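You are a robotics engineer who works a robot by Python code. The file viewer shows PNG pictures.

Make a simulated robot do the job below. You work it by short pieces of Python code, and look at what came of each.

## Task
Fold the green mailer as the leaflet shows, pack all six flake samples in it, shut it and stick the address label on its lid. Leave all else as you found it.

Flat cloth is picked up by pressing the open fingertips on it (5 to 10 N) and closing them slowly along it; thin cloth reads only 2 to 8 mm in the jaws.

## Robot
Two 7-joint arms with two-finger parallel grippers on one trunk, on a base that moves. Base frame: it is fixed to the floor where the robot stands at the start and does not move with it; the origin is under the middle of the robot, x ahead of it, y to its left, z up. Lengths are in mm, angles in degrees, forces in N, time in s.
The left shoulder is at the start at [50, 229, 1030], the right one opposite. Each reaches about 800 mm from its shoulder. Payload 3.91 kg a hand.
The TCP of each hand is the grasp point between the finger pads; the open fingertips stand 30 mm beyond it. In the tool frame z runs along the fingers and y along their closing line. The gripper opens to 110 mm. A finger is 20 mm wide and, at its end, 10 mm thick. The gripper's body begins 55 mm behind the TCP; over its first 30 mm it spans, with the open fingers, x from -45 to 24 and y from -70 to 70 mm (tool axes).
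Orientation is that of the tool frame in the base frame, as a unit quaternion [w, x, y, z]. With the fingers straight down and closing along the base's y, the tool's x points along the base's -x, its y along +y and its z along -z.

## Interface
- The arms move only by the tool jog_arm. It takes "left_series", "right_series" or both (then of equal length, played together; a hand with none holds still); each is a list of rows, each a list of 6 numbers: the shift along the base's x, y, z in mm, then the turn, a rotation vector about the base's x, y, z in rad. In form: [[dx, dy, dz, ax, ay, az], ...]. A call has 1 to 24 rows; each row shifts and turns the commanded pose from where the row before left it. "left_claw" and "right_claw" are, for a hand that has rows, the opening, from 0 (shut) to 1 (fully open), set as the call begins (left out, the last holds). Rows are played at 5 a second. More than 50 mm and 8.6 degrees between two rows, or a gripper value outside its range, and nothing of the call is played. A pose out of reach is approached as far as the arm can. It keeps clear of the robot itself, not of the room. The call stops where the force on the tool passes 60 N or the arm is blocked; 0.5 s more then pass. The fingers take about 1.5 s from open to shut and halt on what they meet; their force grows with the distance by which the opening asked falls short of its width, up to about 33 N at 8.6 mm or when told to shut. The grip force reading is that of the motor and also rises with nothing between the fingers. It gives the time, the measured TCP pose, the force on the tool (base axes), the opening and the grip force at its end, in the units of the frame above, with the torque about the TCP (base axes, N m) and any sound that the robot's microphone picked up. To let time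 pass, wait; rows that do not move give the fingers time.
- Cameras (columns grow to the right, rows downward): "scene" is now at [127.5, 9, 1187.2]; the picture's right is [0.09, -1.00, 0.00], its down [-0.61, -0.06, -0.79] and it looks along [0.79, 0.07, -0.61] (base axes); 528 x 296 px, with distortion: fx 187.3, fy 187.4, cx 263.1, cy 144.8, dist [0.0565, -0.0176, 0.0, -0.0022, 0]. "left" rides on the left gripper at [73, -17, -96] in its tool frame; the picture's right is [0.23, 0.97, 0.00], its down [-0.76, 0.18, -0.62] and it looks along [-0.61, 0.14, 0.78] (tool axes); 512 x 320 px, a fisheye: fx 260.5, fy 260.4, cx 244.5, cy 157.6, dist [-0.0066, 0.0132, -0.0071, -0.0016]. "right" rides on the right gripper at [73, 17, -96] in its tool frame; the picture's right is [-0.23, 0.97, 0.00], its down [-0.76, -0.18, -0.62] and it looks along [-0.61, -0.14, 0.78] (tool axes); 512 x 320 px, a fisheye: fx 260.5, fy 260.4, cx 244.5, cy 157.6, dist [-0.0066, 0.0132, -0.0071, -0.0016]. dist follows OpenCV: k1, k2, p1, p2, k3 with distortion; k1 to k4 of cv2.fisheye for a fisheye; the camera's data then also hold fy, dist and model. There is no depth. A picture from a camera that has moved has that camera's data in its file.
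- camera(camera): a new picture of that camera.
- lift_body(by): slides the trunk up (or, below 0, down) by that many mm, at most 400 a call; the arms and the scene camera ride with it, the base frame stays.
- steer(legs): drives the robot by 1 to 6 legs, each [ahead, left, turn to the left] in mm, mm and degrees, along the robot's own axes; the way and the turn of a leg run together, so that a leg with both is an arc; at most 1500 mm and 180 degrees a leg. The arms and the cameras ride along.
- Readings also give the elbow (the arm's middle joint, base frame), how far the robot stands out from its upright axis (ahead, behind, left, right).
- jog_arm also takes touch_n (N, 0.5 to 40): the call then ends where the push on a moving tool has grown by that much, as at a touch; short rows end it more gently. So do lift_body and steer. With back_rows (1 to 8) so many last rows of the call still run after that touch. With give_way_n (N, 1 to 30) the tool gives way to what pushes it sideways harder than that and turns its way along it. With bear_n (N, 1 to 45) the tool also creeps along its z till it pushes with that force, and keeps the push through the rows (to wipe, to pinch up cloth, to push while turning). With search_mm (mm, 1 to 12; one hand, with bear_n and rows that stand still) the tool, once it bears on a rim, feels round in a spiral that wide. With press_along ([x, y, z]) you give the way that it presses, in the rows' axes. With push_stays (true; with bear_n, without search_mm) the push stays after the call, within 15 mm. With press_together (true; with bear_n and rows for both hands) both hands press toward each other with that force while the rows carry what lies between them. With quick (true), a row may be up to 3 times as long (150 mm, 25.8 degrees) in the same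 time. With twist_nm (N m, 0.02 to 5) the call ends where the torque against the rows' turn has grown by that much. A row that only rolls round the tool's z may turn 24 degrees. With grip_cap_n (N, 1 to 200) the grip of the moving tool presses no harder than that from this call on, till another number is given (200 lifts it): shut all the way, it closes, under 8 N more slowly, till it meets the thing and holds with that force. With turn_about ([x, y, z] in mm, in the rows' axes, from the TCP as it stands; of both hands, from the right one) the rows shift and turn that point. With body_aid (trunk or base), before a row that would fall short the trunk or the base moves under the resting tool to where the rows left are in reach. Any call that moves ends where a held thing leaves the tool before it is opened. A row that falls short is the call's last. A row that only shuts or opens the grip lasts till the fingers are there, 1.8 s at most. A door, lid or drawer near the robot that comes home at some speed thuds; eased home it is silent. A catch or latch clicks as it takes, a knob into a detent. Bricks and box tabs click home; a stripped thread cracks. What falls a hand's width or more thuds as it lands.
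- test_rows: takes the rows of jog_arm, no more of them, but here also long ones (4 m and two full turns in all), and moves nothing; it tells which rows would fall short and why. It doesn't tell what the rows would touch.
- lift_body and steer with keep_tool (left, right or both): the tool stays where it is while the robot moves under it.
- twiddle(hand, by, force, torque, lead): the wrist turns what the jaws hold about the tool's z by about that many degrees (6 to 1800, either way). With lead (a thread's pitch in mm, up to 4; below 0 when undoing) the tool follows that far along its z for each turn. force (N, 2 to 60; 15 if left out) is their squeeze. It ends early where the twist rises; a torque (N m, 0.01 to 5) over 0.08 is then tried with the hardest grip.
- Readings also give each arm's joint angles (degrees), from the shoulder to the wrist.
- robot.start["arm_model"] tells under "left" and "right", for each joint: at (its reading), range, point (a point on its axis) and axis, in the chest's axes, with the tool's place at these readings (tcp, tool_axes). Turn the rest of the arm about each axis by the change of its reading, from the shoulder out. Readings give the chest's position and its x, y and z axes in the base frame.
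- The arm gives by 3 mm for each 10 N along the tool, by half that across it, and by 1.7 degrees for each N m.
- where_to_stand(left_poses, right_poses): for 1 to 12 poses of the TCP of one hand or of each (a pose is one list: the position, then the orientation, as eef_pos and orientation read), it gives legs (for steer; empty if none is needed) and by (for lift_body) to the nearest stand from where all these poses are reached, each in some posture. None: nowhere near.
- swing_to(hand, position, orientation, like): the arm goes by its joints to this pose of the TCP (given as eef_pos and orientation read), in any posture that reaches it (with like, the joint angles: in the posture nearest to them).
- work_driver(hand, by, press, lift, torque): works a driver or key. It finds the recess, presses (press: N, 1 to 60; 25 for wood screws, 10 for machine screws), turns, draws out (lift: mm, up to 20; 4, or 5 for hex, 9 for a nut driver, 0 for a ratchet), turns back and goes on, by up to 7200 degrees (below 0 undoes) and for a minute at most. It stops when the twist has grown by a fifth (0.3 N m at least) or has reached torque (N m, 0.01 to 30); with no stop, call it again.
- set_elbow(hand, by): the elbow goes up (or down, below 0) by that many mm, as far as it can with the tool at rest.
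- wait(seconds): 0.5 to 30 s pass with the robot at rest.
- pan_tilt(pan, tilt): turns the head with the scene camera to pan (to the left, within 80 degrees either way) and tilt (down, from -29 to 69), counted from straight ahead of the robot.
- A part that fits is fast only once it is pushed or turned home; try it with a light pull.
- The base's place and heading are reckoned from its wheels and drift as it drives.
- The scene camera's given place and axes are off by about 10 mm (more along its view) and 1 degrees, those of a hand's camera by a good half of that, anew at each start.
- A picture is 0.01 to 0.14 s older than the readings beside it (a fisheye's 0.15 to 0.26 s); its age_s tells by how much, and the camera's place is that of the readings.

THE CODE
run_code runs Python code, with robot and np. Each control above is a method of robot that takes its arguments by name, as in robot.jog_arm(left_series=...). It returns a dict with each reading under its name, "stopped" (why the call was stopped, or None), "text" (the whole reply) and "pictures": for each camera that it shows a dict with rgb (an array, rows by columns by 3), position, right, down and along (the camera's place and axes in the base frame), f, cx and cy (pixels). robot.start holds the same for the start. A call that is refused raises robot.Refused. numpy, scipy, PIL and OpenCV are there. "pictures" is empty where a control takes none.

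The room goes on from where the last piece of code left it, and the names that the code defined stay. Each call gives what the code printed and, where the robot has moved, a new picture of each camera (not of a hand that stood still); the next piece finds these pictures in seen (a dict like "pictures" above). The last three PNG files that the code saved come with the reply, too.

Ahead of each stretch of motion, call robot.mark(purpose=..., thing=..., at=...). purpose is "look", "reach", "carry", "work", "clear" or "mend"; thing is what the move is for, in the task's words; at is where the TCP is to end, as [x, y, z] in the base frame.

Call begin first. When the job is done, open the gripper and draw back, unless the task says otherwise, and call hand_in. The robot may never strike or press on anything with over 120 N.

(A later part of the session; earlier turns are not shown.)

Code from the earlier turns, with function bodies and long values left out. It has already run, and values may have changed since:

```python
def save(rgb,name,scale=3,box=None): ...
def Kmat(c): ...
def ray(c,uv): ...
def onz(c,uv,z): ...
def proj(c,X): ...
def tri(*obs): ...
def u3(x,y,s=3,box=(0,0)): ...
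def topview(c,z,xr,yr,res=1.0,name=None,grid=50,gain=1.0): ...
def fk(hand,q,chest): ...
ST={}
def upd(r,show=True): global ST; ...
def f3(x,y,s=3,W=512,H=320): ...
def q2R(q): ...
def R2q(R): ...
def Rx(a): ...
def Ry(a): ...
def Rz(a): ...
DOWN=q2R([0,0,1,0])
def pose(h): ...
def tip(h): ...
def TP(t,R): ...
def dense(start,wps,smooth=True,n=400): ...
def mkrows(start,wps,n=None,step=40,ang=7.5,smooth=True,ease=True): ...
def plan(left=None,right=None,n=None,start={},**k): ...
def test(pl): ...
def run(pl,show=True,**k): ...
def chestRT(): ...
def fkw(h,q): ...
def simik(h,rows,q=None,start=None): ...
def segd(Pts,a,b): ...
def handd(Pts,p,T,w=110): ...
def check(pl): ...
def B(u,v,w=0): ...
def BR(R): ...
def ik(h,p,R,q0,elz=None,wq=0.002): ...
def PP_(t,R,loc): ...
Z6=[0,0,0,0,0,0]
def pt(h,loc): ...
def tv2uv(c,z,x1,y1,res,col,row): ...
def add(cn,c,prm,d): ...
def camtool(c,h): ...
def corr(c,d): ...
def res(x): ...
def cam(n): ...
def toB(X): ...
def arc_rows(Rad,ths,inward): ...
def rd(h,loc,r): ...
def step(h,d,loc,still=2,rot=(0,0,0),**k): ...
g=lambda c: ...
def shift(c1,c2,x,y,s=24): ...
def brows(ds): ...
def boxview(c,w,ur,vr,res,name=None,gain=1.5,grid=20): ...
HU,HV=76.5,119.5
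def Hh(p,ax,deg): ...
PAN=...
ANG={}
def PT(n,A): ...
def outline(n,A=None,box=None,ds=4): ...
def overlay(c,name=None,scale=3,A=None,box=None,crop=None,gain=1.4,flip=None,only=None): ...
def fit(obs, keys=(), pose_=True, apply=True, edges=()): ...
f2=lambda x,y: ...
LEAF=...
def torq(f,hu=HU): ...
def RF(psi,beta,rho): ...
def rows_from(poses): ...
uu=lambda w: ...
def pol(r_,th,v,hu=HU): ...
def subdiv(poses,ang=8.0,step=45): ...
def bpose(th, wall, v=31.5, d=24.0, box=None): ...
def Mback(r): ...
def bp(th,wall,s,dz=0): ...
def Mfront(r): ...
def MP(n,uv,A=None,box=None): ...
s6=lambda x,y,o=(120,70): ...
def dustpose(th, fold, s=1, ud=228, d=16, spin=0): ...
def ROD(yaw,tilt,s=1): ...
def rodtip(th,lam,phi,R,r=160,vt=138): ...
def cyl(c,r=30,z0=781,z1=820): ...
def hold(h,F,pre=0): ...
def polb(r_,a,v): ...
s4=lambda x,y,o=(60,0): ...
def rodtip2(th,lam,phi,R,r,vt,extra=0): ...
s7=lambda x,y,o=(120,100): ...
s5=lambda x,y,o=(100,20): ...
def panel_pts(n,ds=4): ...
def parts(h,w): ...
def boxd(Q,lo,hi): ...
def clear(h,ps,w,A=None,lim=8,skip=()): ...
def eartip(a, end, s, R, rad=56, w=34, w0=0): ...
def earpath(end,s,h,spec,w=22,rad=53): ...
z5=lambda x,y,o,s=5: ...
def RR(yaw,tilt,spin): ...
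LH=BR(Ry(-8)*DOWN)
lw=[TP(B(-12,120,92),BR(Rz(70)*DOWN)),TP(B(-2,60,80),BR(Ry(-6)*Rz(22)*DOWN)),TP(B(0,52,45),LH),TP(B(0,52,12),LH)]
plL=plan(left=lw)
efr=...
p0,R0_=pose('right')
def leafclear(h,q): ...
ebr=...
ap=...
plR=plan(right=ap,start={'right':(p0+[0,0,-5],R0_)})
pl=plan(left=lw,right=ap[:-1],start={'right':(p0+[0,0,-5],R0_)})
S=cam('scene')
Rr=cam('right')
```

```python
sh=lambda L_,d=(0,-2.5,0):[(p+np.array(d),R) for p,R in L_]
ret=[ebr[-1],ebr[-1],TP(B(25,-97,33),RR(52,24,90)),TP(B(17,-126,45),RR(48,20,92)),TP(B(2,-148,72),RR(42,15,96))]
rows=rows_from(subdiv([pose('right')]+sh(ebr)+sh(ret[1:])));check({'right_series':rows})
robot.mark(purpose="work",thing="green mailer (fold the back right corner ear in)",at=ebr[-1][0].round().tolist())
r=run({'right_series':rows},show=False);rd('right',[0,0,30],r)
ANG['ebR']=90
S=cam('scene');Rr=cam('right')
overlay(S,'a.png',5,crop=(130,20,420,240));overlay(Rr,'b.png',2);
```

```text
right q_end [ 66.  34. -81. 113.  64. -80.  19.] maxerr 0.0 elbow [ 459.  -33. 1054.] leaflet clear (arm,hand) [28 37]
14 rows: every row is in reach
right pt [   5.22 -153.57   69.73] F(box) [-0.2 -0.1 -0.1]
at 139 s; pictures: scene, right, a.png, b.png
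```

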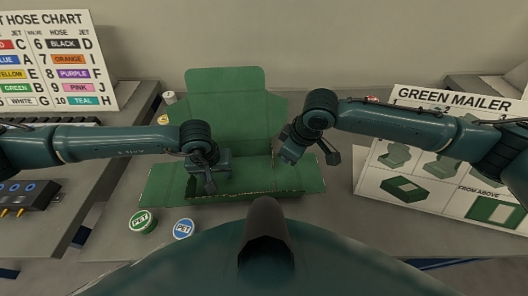

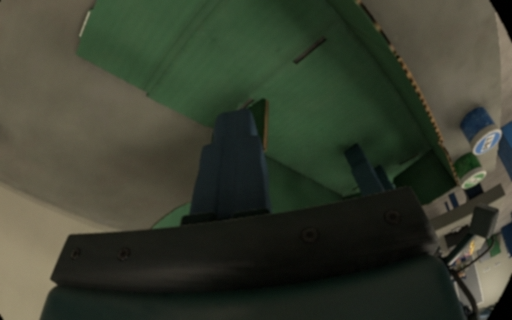

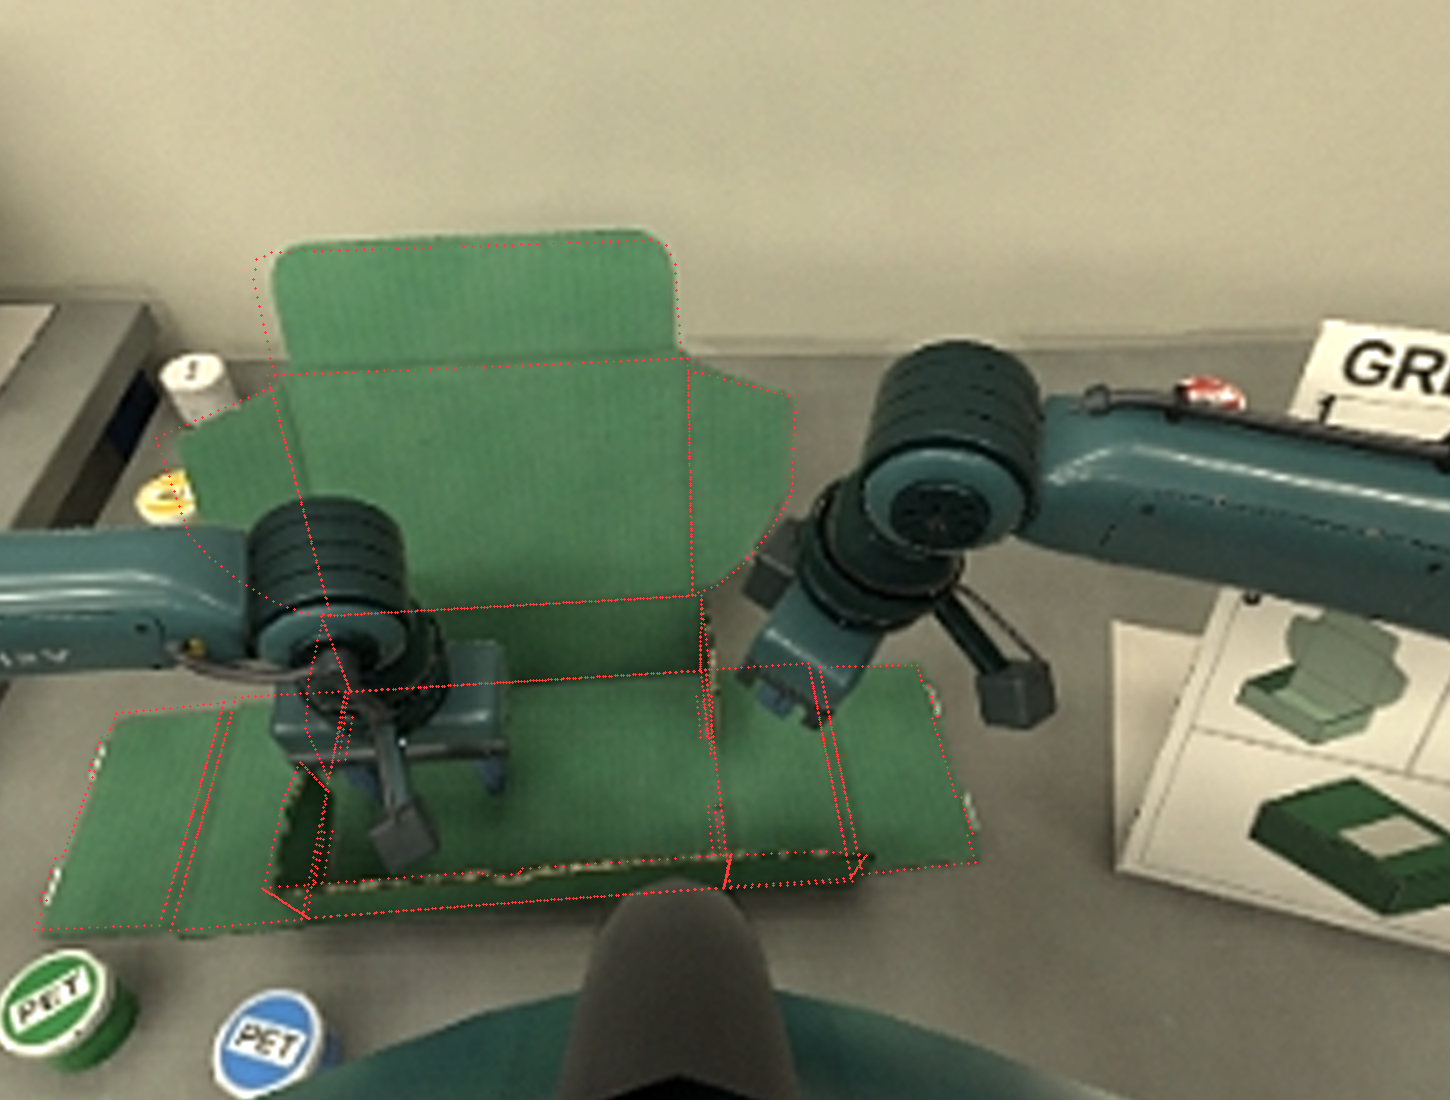

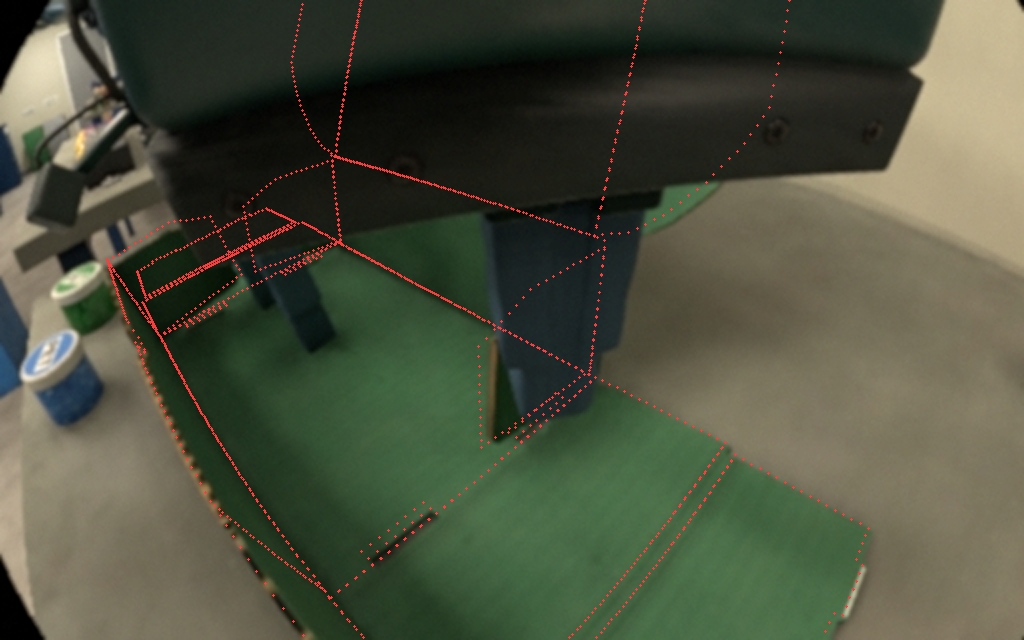

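```python
ANG.update(back=81.5)
ap=[TP(B(-45,-166,88),RR(36,11,98)),TP(B(-106,-167,84),RR(32,8,100)),TP(B(-112,-167,48),RR(30,8,100)),efr[0]]
print([clear('right',a_,0) for a_ in ap])
ret=[efr[-1],efr[-1],TP(B(-26,-104,33),RR(0,6,90)),TP(B(-16,-128,50),RR(0,5,90)),TP(B(-6,-132,84),RR(0,4,90))]
rows=plan(right=sh(ap),step=32)['right_series']+rows_from(subdiv(efr+ret[1:]));check({'right_series':rows})
robot.mark(purpose="work",thing="green mailer (fold the front right corner ear in)",at=efr[-1][0].round().tolist())
r=run({'right_series':rows},show=False);rd('right',[0,0,30],r)
ANG['efR']=90
S=cam('scene');Rr=cam('right');L=cam('left')
overlay(S,'a.png',5,crop=(130,20,420,240));overlay(Rr,'b.png',3,gain=1.8);
```

```text
[[], [], [], ['fin-/efR:5']]
right q_end [ 73.  25. -84. 104.  76. -88. -16.] maxerr 0.001 elbow [ 491.   10. 1079.] leaflet clear (arm,hand) [81 94]
19 rows: every row is in reach
right pt [  -9.87 -132.78   81.48] F(box) [-0.6 -0.1  0.4]
at 143 s; pictures: scene, right, a.png, b.png
```

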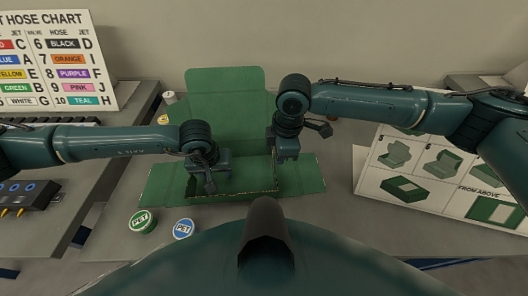

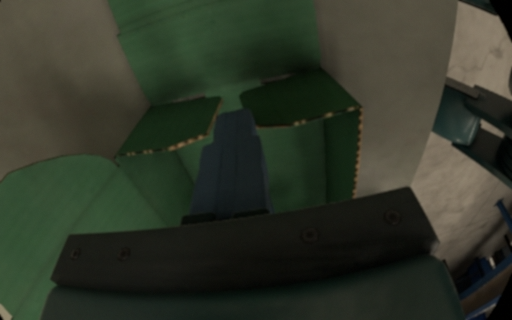

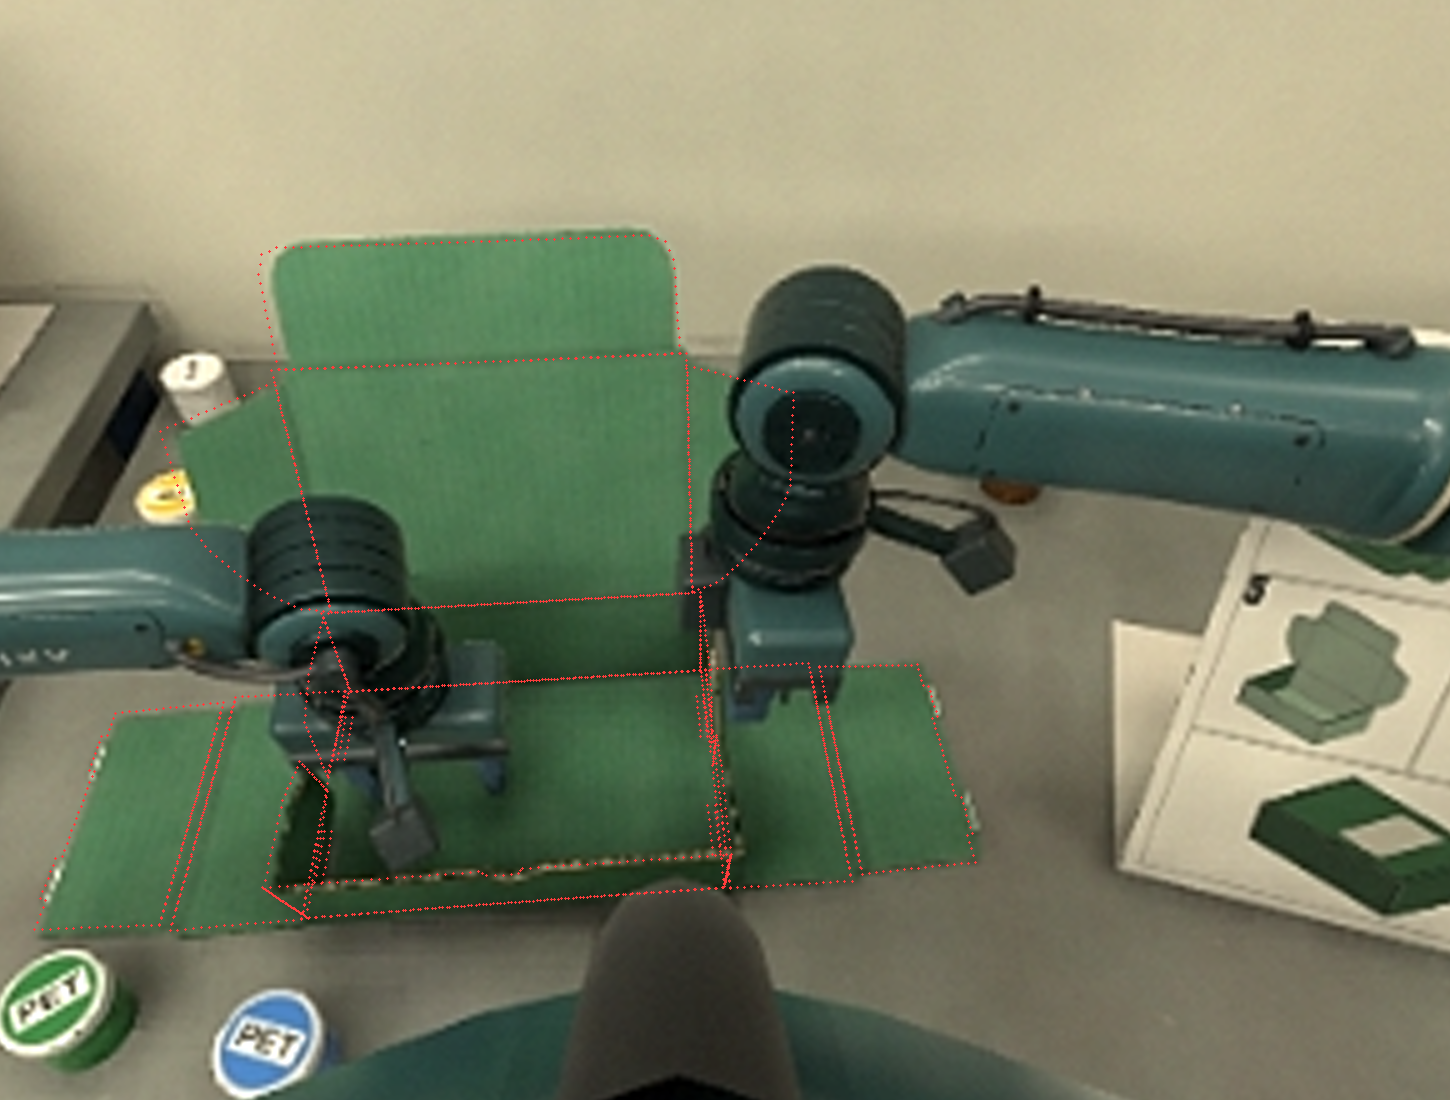

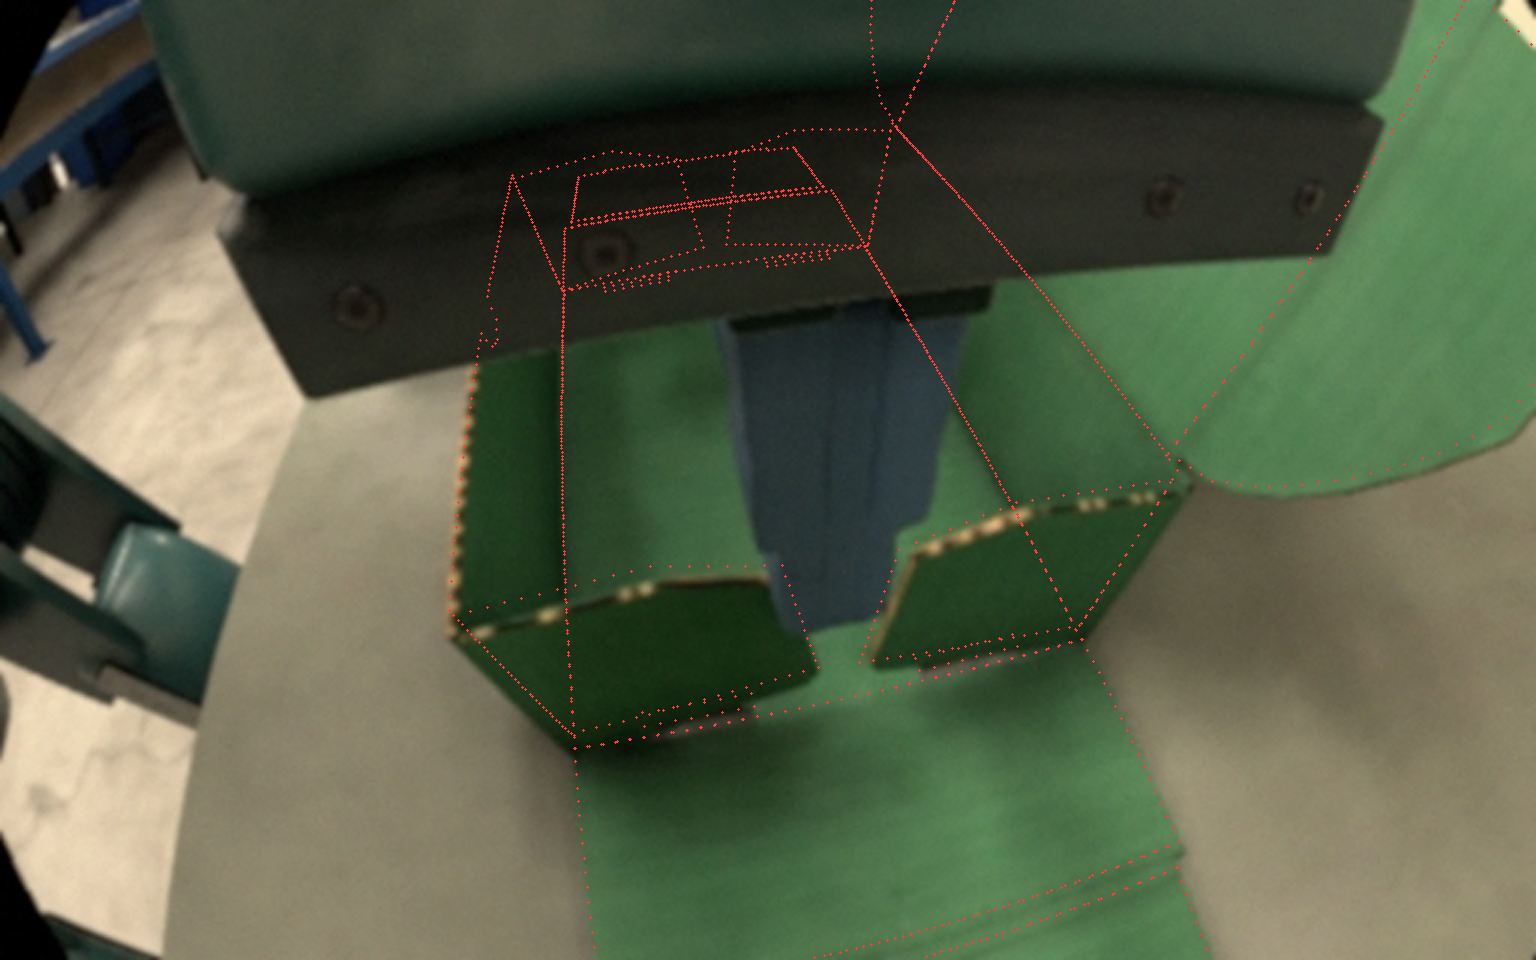

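```python
fit([(Rr,'front',(-144.8,-116),f3(452,630)),(Rr,'back',(145.8,-116),f3(1188,482)),(Rr,'ebR',(127,-188),f3(912,555)),(Rr,'ebR',(79,-188),f3(872,668)),(Rr,'efR',(-128,-188),f3(768,579)),(Rr,'efR',(-79.5,-188),f3(818,677)),(Rr,'outR',(77.5,-189.3),f3(1184,853)),(Rr,'outR',(-77,-120),f3(574,752)),(Rr,'outR',(77,-120),f3(1086,644))],keys=['back','front','ebR','efR'])
Rp=RR(0,0,90)
pl=plan(right=[TP(B(-2,-117,80),Rp)],n=3,ease=False)
robot.mark(purpose="work",thing="green mailer (press the ears down to square the walls)",at=TP(B(-2,-117,65),Rp)[0].round().tolist())
r=upd(robot.jog_arm(right_series=pl['right_series']+[Z6],right_claw=0.62),False);rd('right',[0,0,30],r)
r=upd(robot.jog_arm(right_series=[[0,0,-3,0,0,0]]*7,touch_n=8),False);rd('right',[0,0,30],r)
Rr2=cam('right');save(np.clip(Rr2['rgb'][::-1,::-1]*1.8,0,255),'a.png',2)
```

```text
box [574.8 445.2] 3.2 {'back': np.float64(80.0), 'front': np.float64(78.1), 'ebR': np.float64(89.4), 'efR': np.float64(88.7)} res [ 4.   2.1 -0.5  1.2 -0.3 -0.1  2.  -0.4 -2.8  0.7 -0.9  0.2  0.2  0.7
 -0.6 -2.1 -0.6 -1.4]
right pt [ 1.0000e-02 -1.1714e+02  8.1300e+01] F(box) [ 1.5 -0.5  0.7] 
right pt [  -0.95 -113.66   71.5 ] F(box) [-1.3  0.1  3.6] stop
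at 146 s; pictures: scene, right, a.png
```

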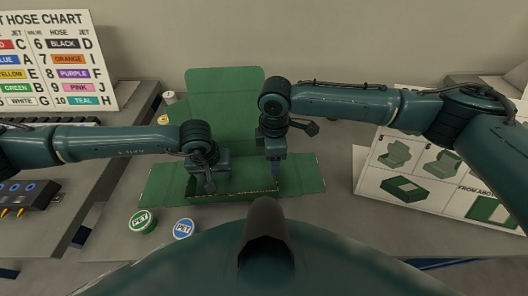

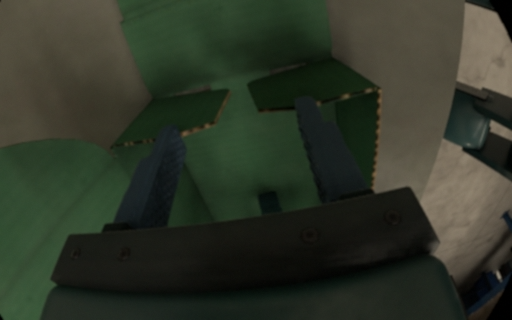

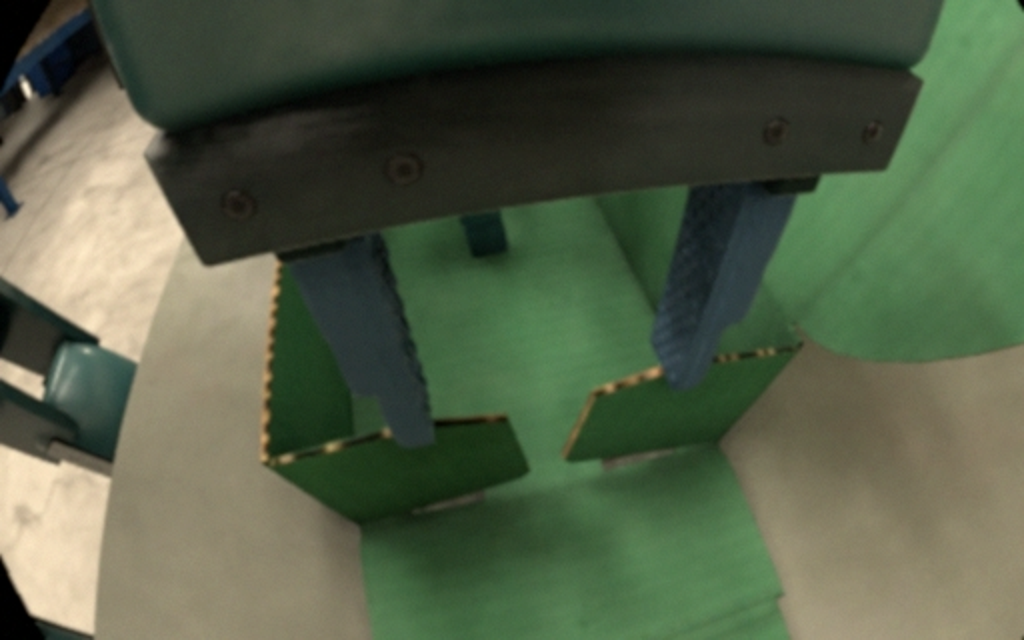

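```python
r=upd(robot.jog_arm(right_series=[[0,-0.6,-3,0,0,0]]*4+[Z6]*2,touch_n=20),False);rd('right',[0,0,30],r)
Rr2=cam('right');save(np.clip(Rr2['rgb'][::-1,::-1]*1.8,0,255),'a.png',2)
```

```text
right pt [  -0.29 -114.26   71.2 ] F(box) [-4.2  0.2 21. ]
at 147 s; pictures: scene, a.png
```

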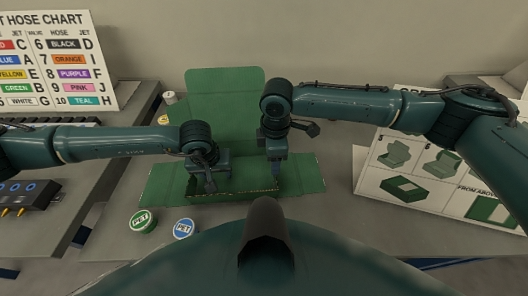

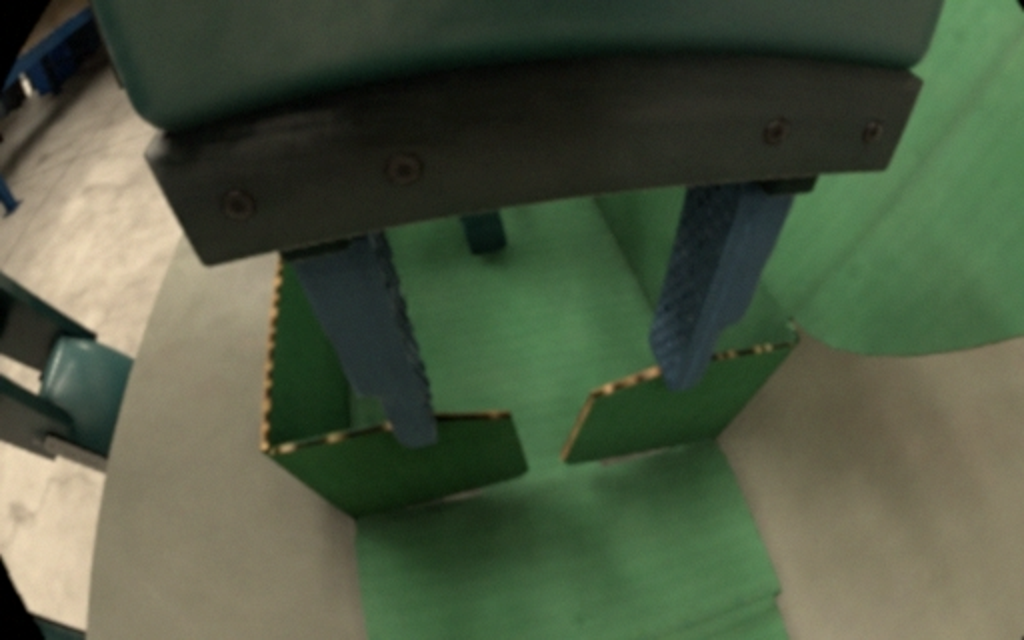

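```python
r=upd(robot.jog_arm(right_series=[[0,0,-1.2,0,0,0]]*2+[Z6]*3,right_claw=0.40),False);rd('right',[0,0,30],r);print(ST['right_gripper_width'],ST['right_grasp_force'])
Rr2=cam('right');save(np.clip(Rr2['rgb'][::-1,::-1]*1.8,0,255),'a.png',2)
```

```text
right pt [  -2.06 -115.8    63.2 ] F(box) [-4.3  0.6 16. ] 
43.2 0.1
at 148 s; pictures: scene, right, a.png
```

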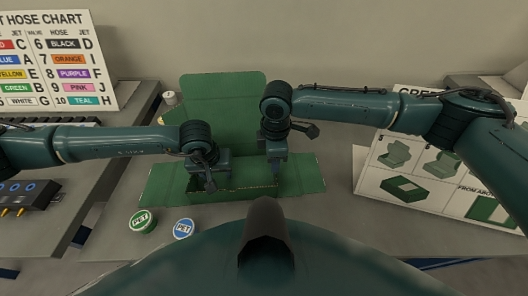

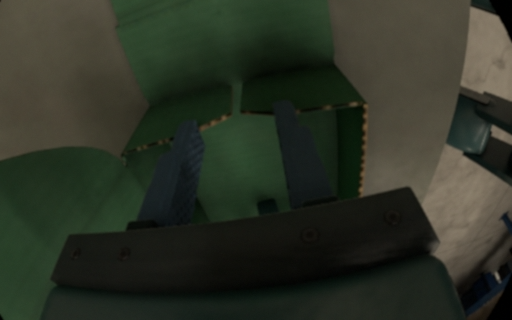

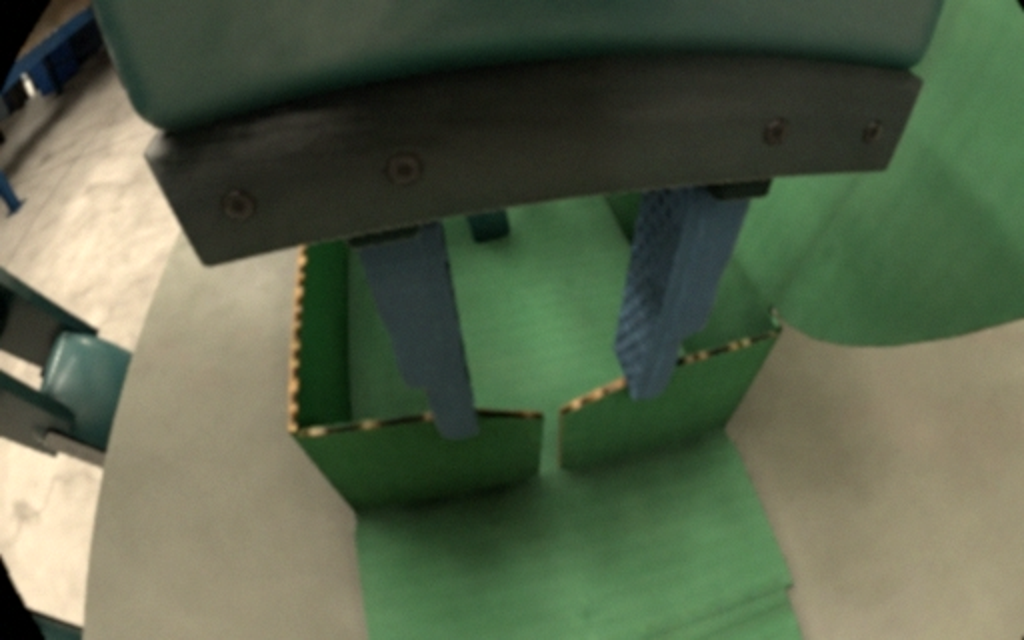

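```python
ANG.update(front=90,back=88,lid=-14)
def RS(s,psi,beta,rho): return BR(Rz(-s*psi)*Rx(-s*beta)*Ry(-rho)*DOWN)
def Q(s,q,w,u=0): return B(u,s*(HV+q),w)
def walkposes(s,q0=142.5):
    cA=np.array([-9.5,s*54.9,30]);cB=np.array([9.5,s*54.9,23.5]);qq=lambda w:q0-66+np.sqrt(66**2-max(w,0)**2)
    P_=[PP_(Q(s,qq(w)-lean,w,8),RS(s,psi,be,rho),cA) for w,rho,psi,be,lean in [(-1.5,0,7,2.4,0),(2,0,7,2.4,.2),(7,4,7,3,.2),(12,10,7,4,0),(16,16,7,5,0),(18,19,5,6,0),(19,19,0,9,0)]]
    b0=toB(P_[-1][0]+P_[-1][1].apply(cB))
    P_+=[PP_(Q(s,qq(w),w,b0[0]),RS(s,psi,be,19),cB) for w,psi,be in [(21,-5,13),(23,-8,18)]]
    return P_
s=-1;cA=np.array([-9.5,s*54.9,30]);R_=RS(s,7,2.4,0)
p0,R0_=pose('right')
ap=[(p0+[0,-2,22],R0_),TP(B(-5,-175,92),RR(0,2,55)),PP_(Q(s,150,45,8),RS(s,12,2.4,0),cA),PP_(Q(s,148,6,8),R_,cA)]
print([clear('right',a_,w_) for a_,w_ in zip(ap,(44,80,110,110))])
plR=plan(right=ap,start={'right':(p0+[0,0,-4],R0_)});check(plR)
W=walkposes(s)
st1=[(136,32,-6,22,17),(124,54,-3,24,14),(103,76,0,25,11),(77,93,0,25,10)]
W2=[PP_(Q(s,q,w,-2),RS(s,psi,be,rho),[0,s*54.9,30]) for q,w,psi,be,rho in st1]
rows=plR['right_series']+rows_from([ap[-1]]+W+W2)
print([leafclear('right',q) for q,e in simik('right',rows)][10:])
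```

```text
[[], [], [], ['tip+/outR:7', 'tip-/inR:5', 'tip-/table:6']]
right q_end [ 62.  37. -83. 104.  68. -84.  56.] maxerr 0.001 elbow [ 443.  -44. 1041.] leaflet clear (arm,hand) [79 68]
14 rows: every row is in reach
[(97, 77), (94, 72), (85, 68), (79, 68), (78, 72), (79, 73), (86, 72), (97, 70), (107, 69), (110, 71), (110, 71), (111, 66), (109, 58), (106, 54), (108, 65), (113, 85), (112, 113)]
at 148 s; pictures: scene
```

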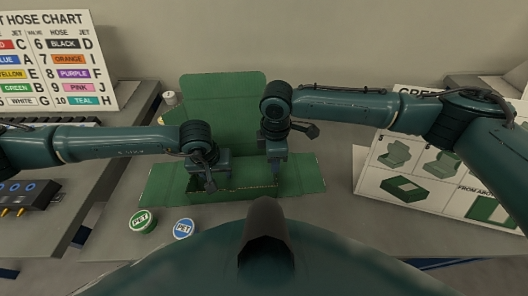

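```python
cS=cam('scene');cL=cam('left');cR=cam('right')
overlay(cS,'s.png',3);overlay(cL,'l.png',2);overlay(cR,'r.png',2)
print(np.round(plR['right_series'],2))
print(PAN)
```

```text
[[ 0.000e+00 -9.800e-01  1.855e+01  0.000e+00  0.000e+00  0.000e+00]
 [ 3.000e-02 -6.420e+00  9.840e+00  1.000e-02  0.000e+00 -1.000e-01]
 [ 9.000e-02 -1.114e+01  2.130e+00  1.000e-02  0.000e+00 -1.200e-01]
 [ 1.200e-01 -1.377e+01  1.320e+00  1.000e-02  0.000e+00 -1.200e-01]
 [ 1.100e-01 -1.401e+01  6.900e-01  1.000e-02  0.000e+00 -1.200e-01]
 [ 6.000e-02 -1.186e+01  2.300e-01  1.000e-02  0.000e+00 -1.200e-01]
 [-2.100e-01 -9.230e+00 -6.500e-01  0.000e+00  0.000e+00 -1.200e-01]
 [-7.800e-01 -9.530e+00 -2.880e+00  0.000e+00  1.000e-02 -1.200e-01]
 [-1.120e+00 -9.190e+00 -5.210e+00  0.000e+00  1.000e-02 -1.200e-01]
 [-1.200e+00 -8.030e+00 -7.590e+00  0.000e+00  1.000e-02 -1.200e-01]
 [-1.030e+00 -6.050e+00 -1.001e+01  0.000e+00  1.000e-02 -1.200e-01]
 [-6.000e-01 -3.250e+00 -1.247e+01  0.000e+00  1.000e-02 -1.200e-01]
 [ 2.020e+00  1.420e+00 -2.657e+01  0.000e+00  0.000e+00 -1.000e-01]
 [ 2.180e+00  2.080e+00 -1.833e+01 -0.000e+00  0.000e+00 -3.000e-02]]
{'base': (None, None, None, [(-76.5, -119.5), (-76.5, 119.5), (76.5, 119.5), (76.5, -119.5)]), 'front': ('base', (-76.5, 0, 0), (0, 1, 0), [(-76.5, -116), (-144.8, -116), (-144.8, -11), (-137, -8), (-134, 0), (-137, 8), (-144.8, 11), (-144.8, 116), (-76.5, 116)]), 'back': ('base', (76.5, 0, 0), (0, -1, 0), [(76.5, -116), (145.8, -116), (145.8, 116), (76.5, 116)]), 'lid': ('back', (145.8, 0, 0), (0, -1, 0), [(145.8, -110.5), (292.5, -110.5), (292.5, 110.5), (145.8, 110.5)]), 'tuck': ('lid', (292.5, 0, 0), (0, -1, 0), [(292.5, -107), (340, -105), (349, -101), (352, -93), (352, 93), (349, 101), (340, 105), (292.5, 107)]), 'efL': ('front', (0,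 116, 0), (1, 0, 0), [(-79, 116), (-79.5, 188), (-128, 188), (-140.5, 162), (-143, 116)]), 'ebL': ('back', (0, 116, 0), (1, 0, 0), [(79, 116), (79, 188), (127, 188), (139.5, 162), (142.5, 116)]), 'outL': ('base', (0, 119.5, 0), (1, 0, 0), [(-77, 119.5), (-77.5, 189.3), (77.5, 189.3), (77, 119.5)]), 'strL': ('outL', (0, 189.3, 0), (1, 0, 0), [(-74, 189.3), (-74, 196), (74, 196), (74, 189.3)]), 'inL': ('strL', (0, 196, 0), (1, 0, 0), [(-73.7, 196), (-70.7, 262), (-54, 262), (-53, 265.3), (-29, 265.3), (-28, 262), (28, 262), (29, 265.3), (53, 265.3), (54, 262), (70.7, 262), (73.7, 196)]), 'dustL': ('lid', (0, 110.5, 0), (1, 0, 0), [(146.5, 110.5), (152, 126), (163, 139), (180, 153), (198, 164), (213, 170), (268, 170), (286, 110.5)]), 'slotFL': ('base', (0, 0, 0), (1, 0, 0), [(-56, 111.7), (-56, 116), (-24.5, 116), (-24.5, 111.7)]), 'slotBL': ('base', (0, 0, 0), (1, 0, 0), [(56, 111.7), (56, 116), (24.5, 116), (24.5, 111.7)]), 'efR': ('front', (0, -116, 0), (-1, 0, 0), [(-79, -116), (-79.5, -188), (-128, -188), (-140.5, -162), (-143, -116)]), 'ebR': ('back', (0, -116, 0), (-1, 0, 0), [(79, -116), (79, -188), (127, -188), (139.5, -162), (142.5, -116)]), 'outR': ('base', (0, -119.5, 0), (-1, 0, 0), [(-77, -119.5), (-77.5, -189.3), (77.5, -189.3), (77, -119.5)]), 'strR': ('outR', (0, -189.3, 0), (-1, 0, 0), [(-74, -189.3), (-74, -196), (74, -196), (74, -189.3)]), 'inR': ('strR', (0, -196, 0), (-1, 0, 0), [(-73.7, -196), (-70.7, -262), (-54, -262), (-53, -265.3), (-29, -265.3), (-28, -262), (28, -262), (29, -265.3), (53, -265.3), (54, -262), (70.7, -262), (73.7, -196)]), 'dustR': ('lid', (0, -110.5, 0), (-1, 0, 0), [(146.5, -110.5), (152, -126), (163, -139), (180, -153), (198, -164), (213, -170), (268, -170), (286, -110.5)]), 'slotFR': ('base', (0, 0, 0), (1, 0, 0), [(-56, -111.7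), (-56, -116), (-24.5, -116), (-24.5, -111.7)]), 'slotBR': ('base', (0, 0, 0), (1, 0, 0), [(56, -111.7), (56, -116), (24.5, -116), (24.5, -111.7)])}
at 148 s; pictures: s.png, l.png, r.png
```

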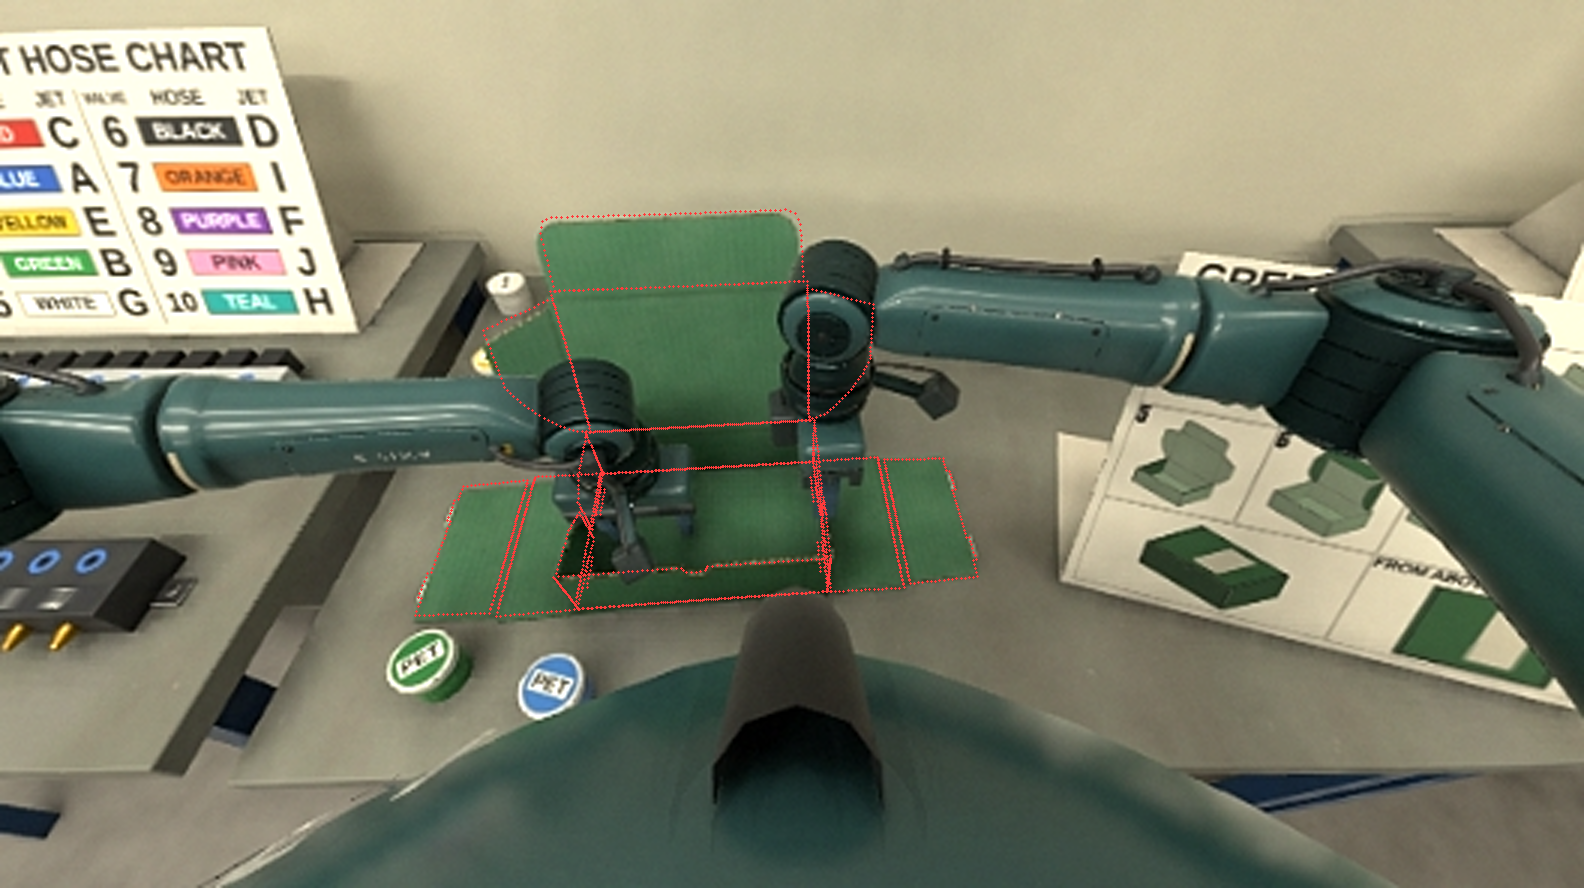

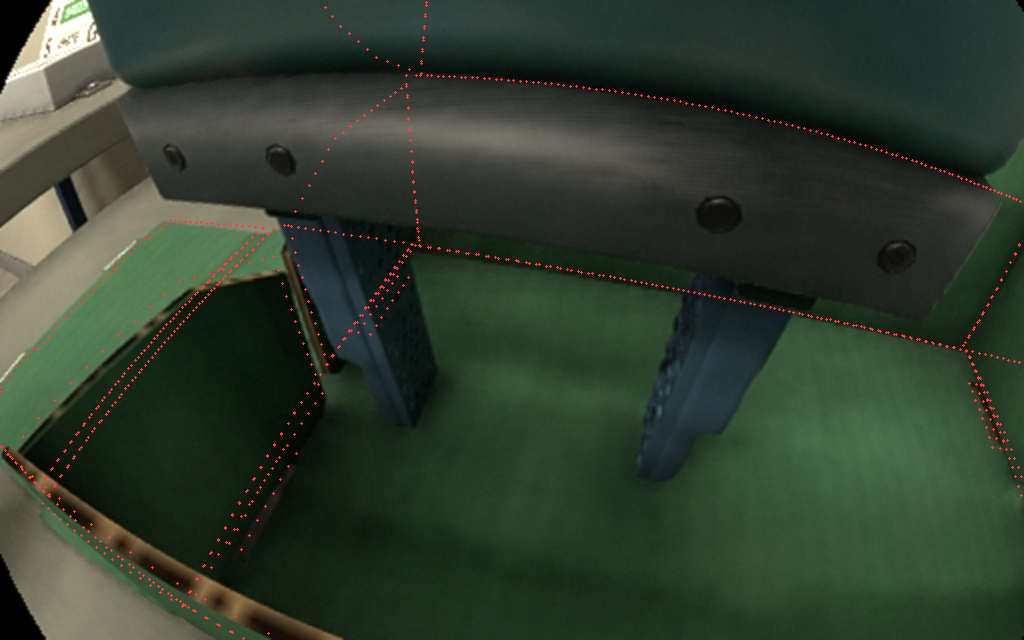

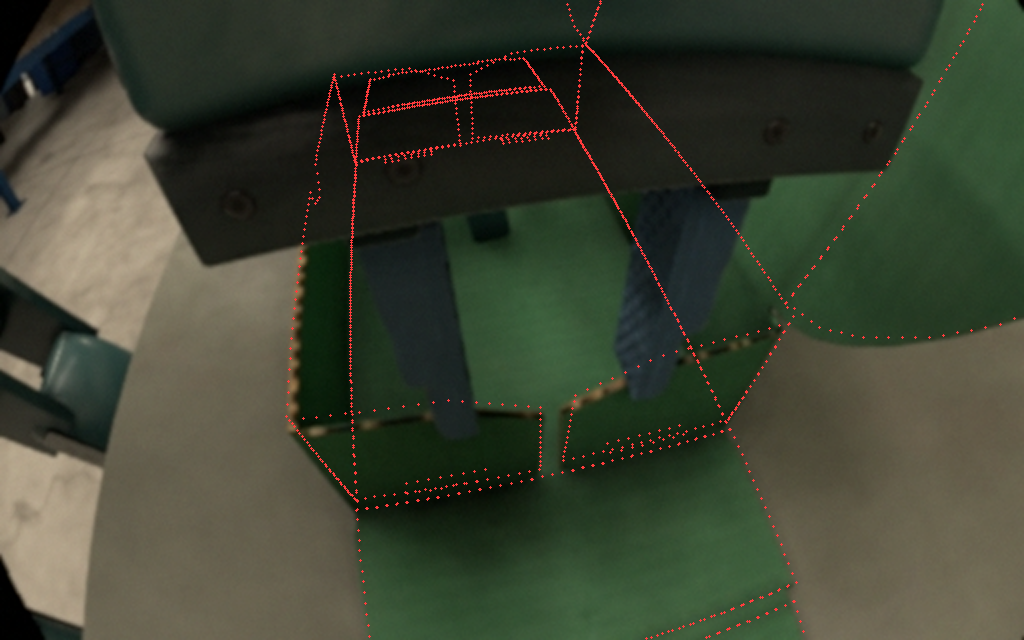

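```python
W=walkposes(-1)
cA=np.array([-9.5,-54.9,30])
robot.mark(purpose='reach',thing='right side flap of the green mailer',at=[float(x) for x in W[0][0]])
r=run(plR,right_claw=1.0)
rd('right',cA,r)
r=upd(robot.jog_arm(right_series=[[0,0,-2,0,0,0]]*7,touch_n=3),False);rd('right',cA,r)
cR=cam('right');overlay(cR,'r.png',3)
cS=cam('scene');overlay(cS,'s.png',5,crop=(130,60,370,230))
```

```text
t 151.7 stopped None
  left [570.0, 498.5, 814.1] [0.074, -0.027, 0.997, 0.002] F [-1.7, 5.0, 21.7] w 58.7 g 0.1 q [70.5, 41.3, -97.4, 112.9, -120.4, 76.1, -99.3] el [450.9, 776.0, 1071.7]
  right [582.9, 226.4, 818.7] [-0.002, -0.086, 0.996, 0.024] F [-0.5, 0.2, 1.0] w 109.8 g 0.0 q [61.2, 37.3, -81.7, 103.6, 67.5, -84.0, 55.0] el [441.4, -45.5, 1035.8]
  base [168.8, 360.7, -0.6] chest [166.3, 358.9, 1157.2]
  >> left_still pressing with: 22
  >> right joints allow a turn about the tool's z of: [140.0, -230.0]
right pt [  11.43 -270.84    5.39] F(box) [-0.5  0.2  1. ] 
right pt [  10.63 -269.77    0.27] F(box) [ 0.3 -0.9  1.9] stop
at 153 s; pictures: scene, right, r.png, s.png
```

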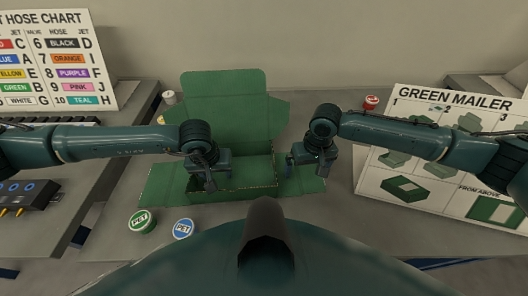

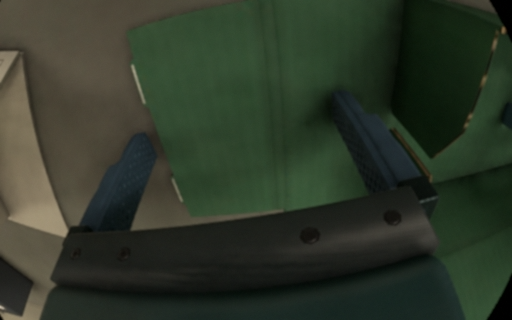

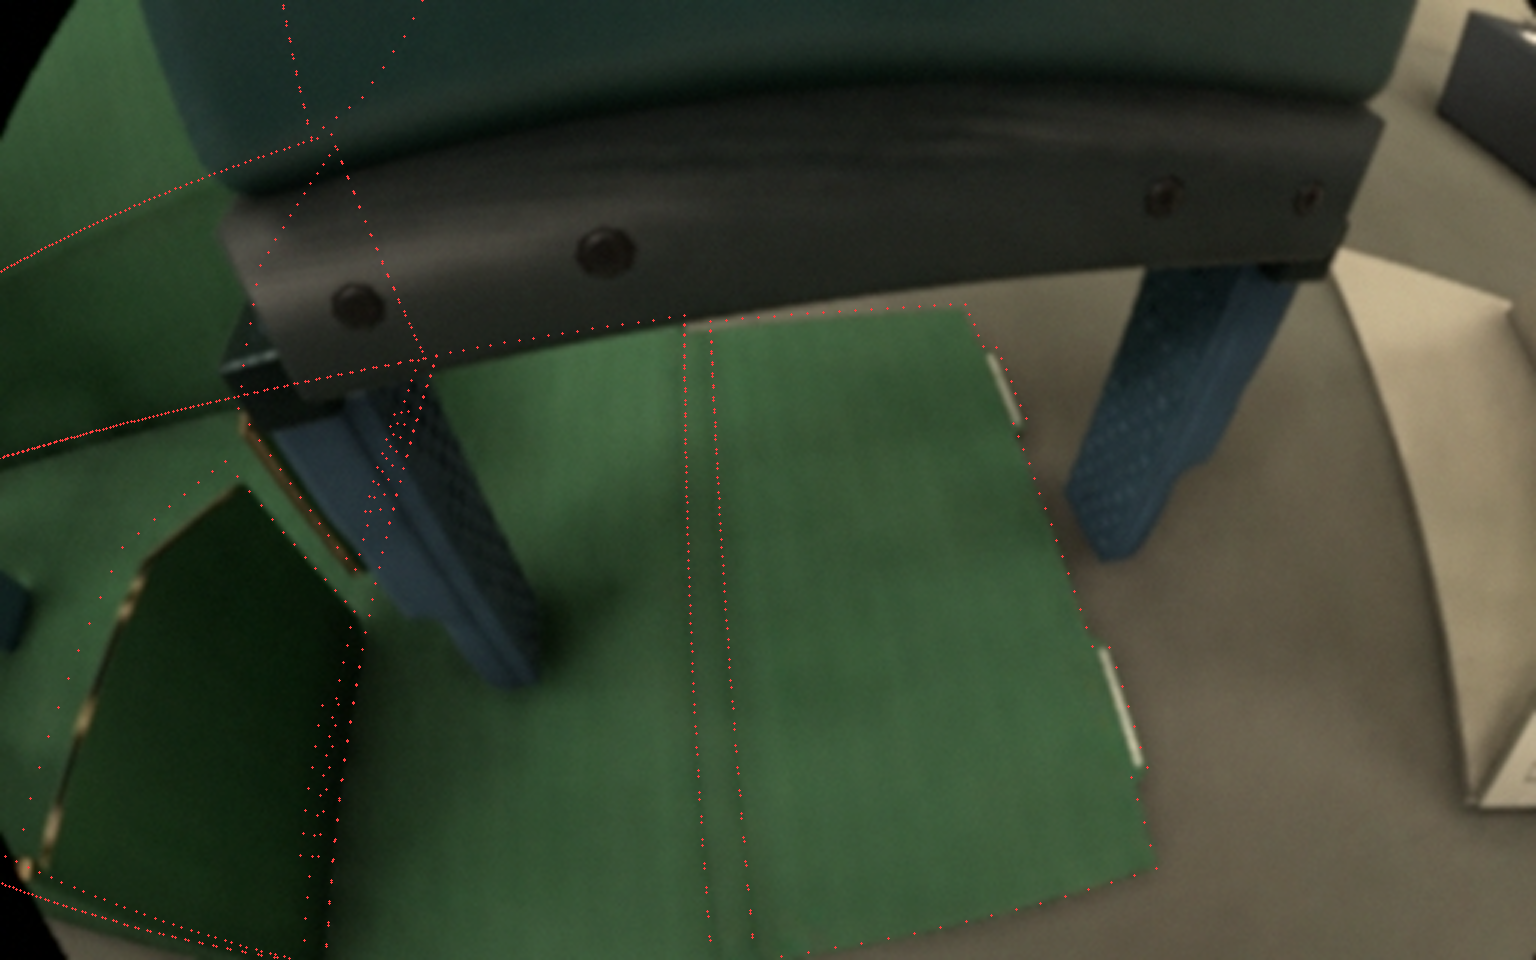

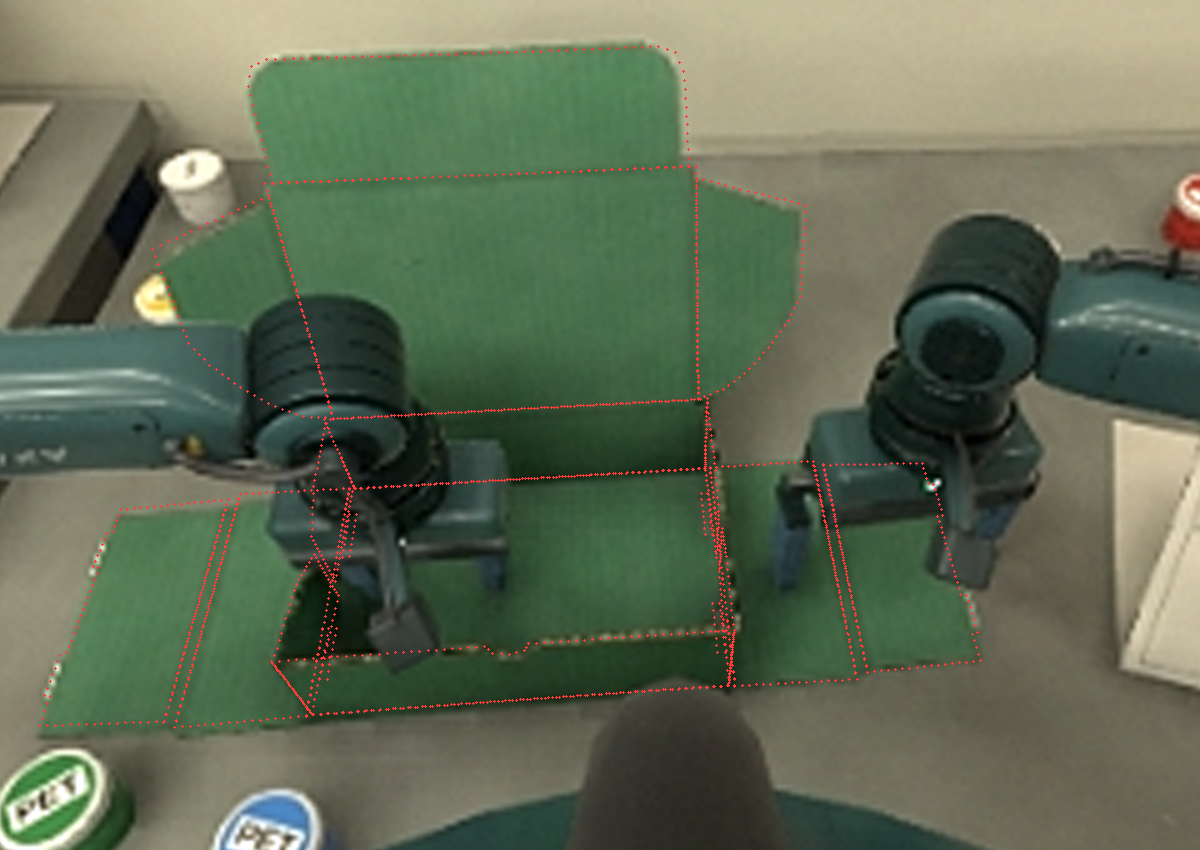

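```python
robot.mark(purpose='work',thing='fold the right side wall of the green mailer',at=[float(x) for x in B(0,-119,110)])
r=upd(robot.jog_arm(right_series=brows([[-0.4,2,-0.1]]*7),touch_n=5),False);rd('right',cA,r)
r=upd(robot.jog_arm(right_series=[Z6]*2),False);rd('right',cA,r)
cR=cam('right');overlay(cR,'r.png',3)
```

```text
right pt [ 8.9400e+00 -2.6391e+02  2.0000e-02] F(box) [-0.5 -1.2  0.2] stop
right pt [ 9.0900e+00 -2.6391e+02  1.9000e-01] F(box) [-0.3 -1.8  1.2]
at 155 s; pictures: scene, right, r.png
```

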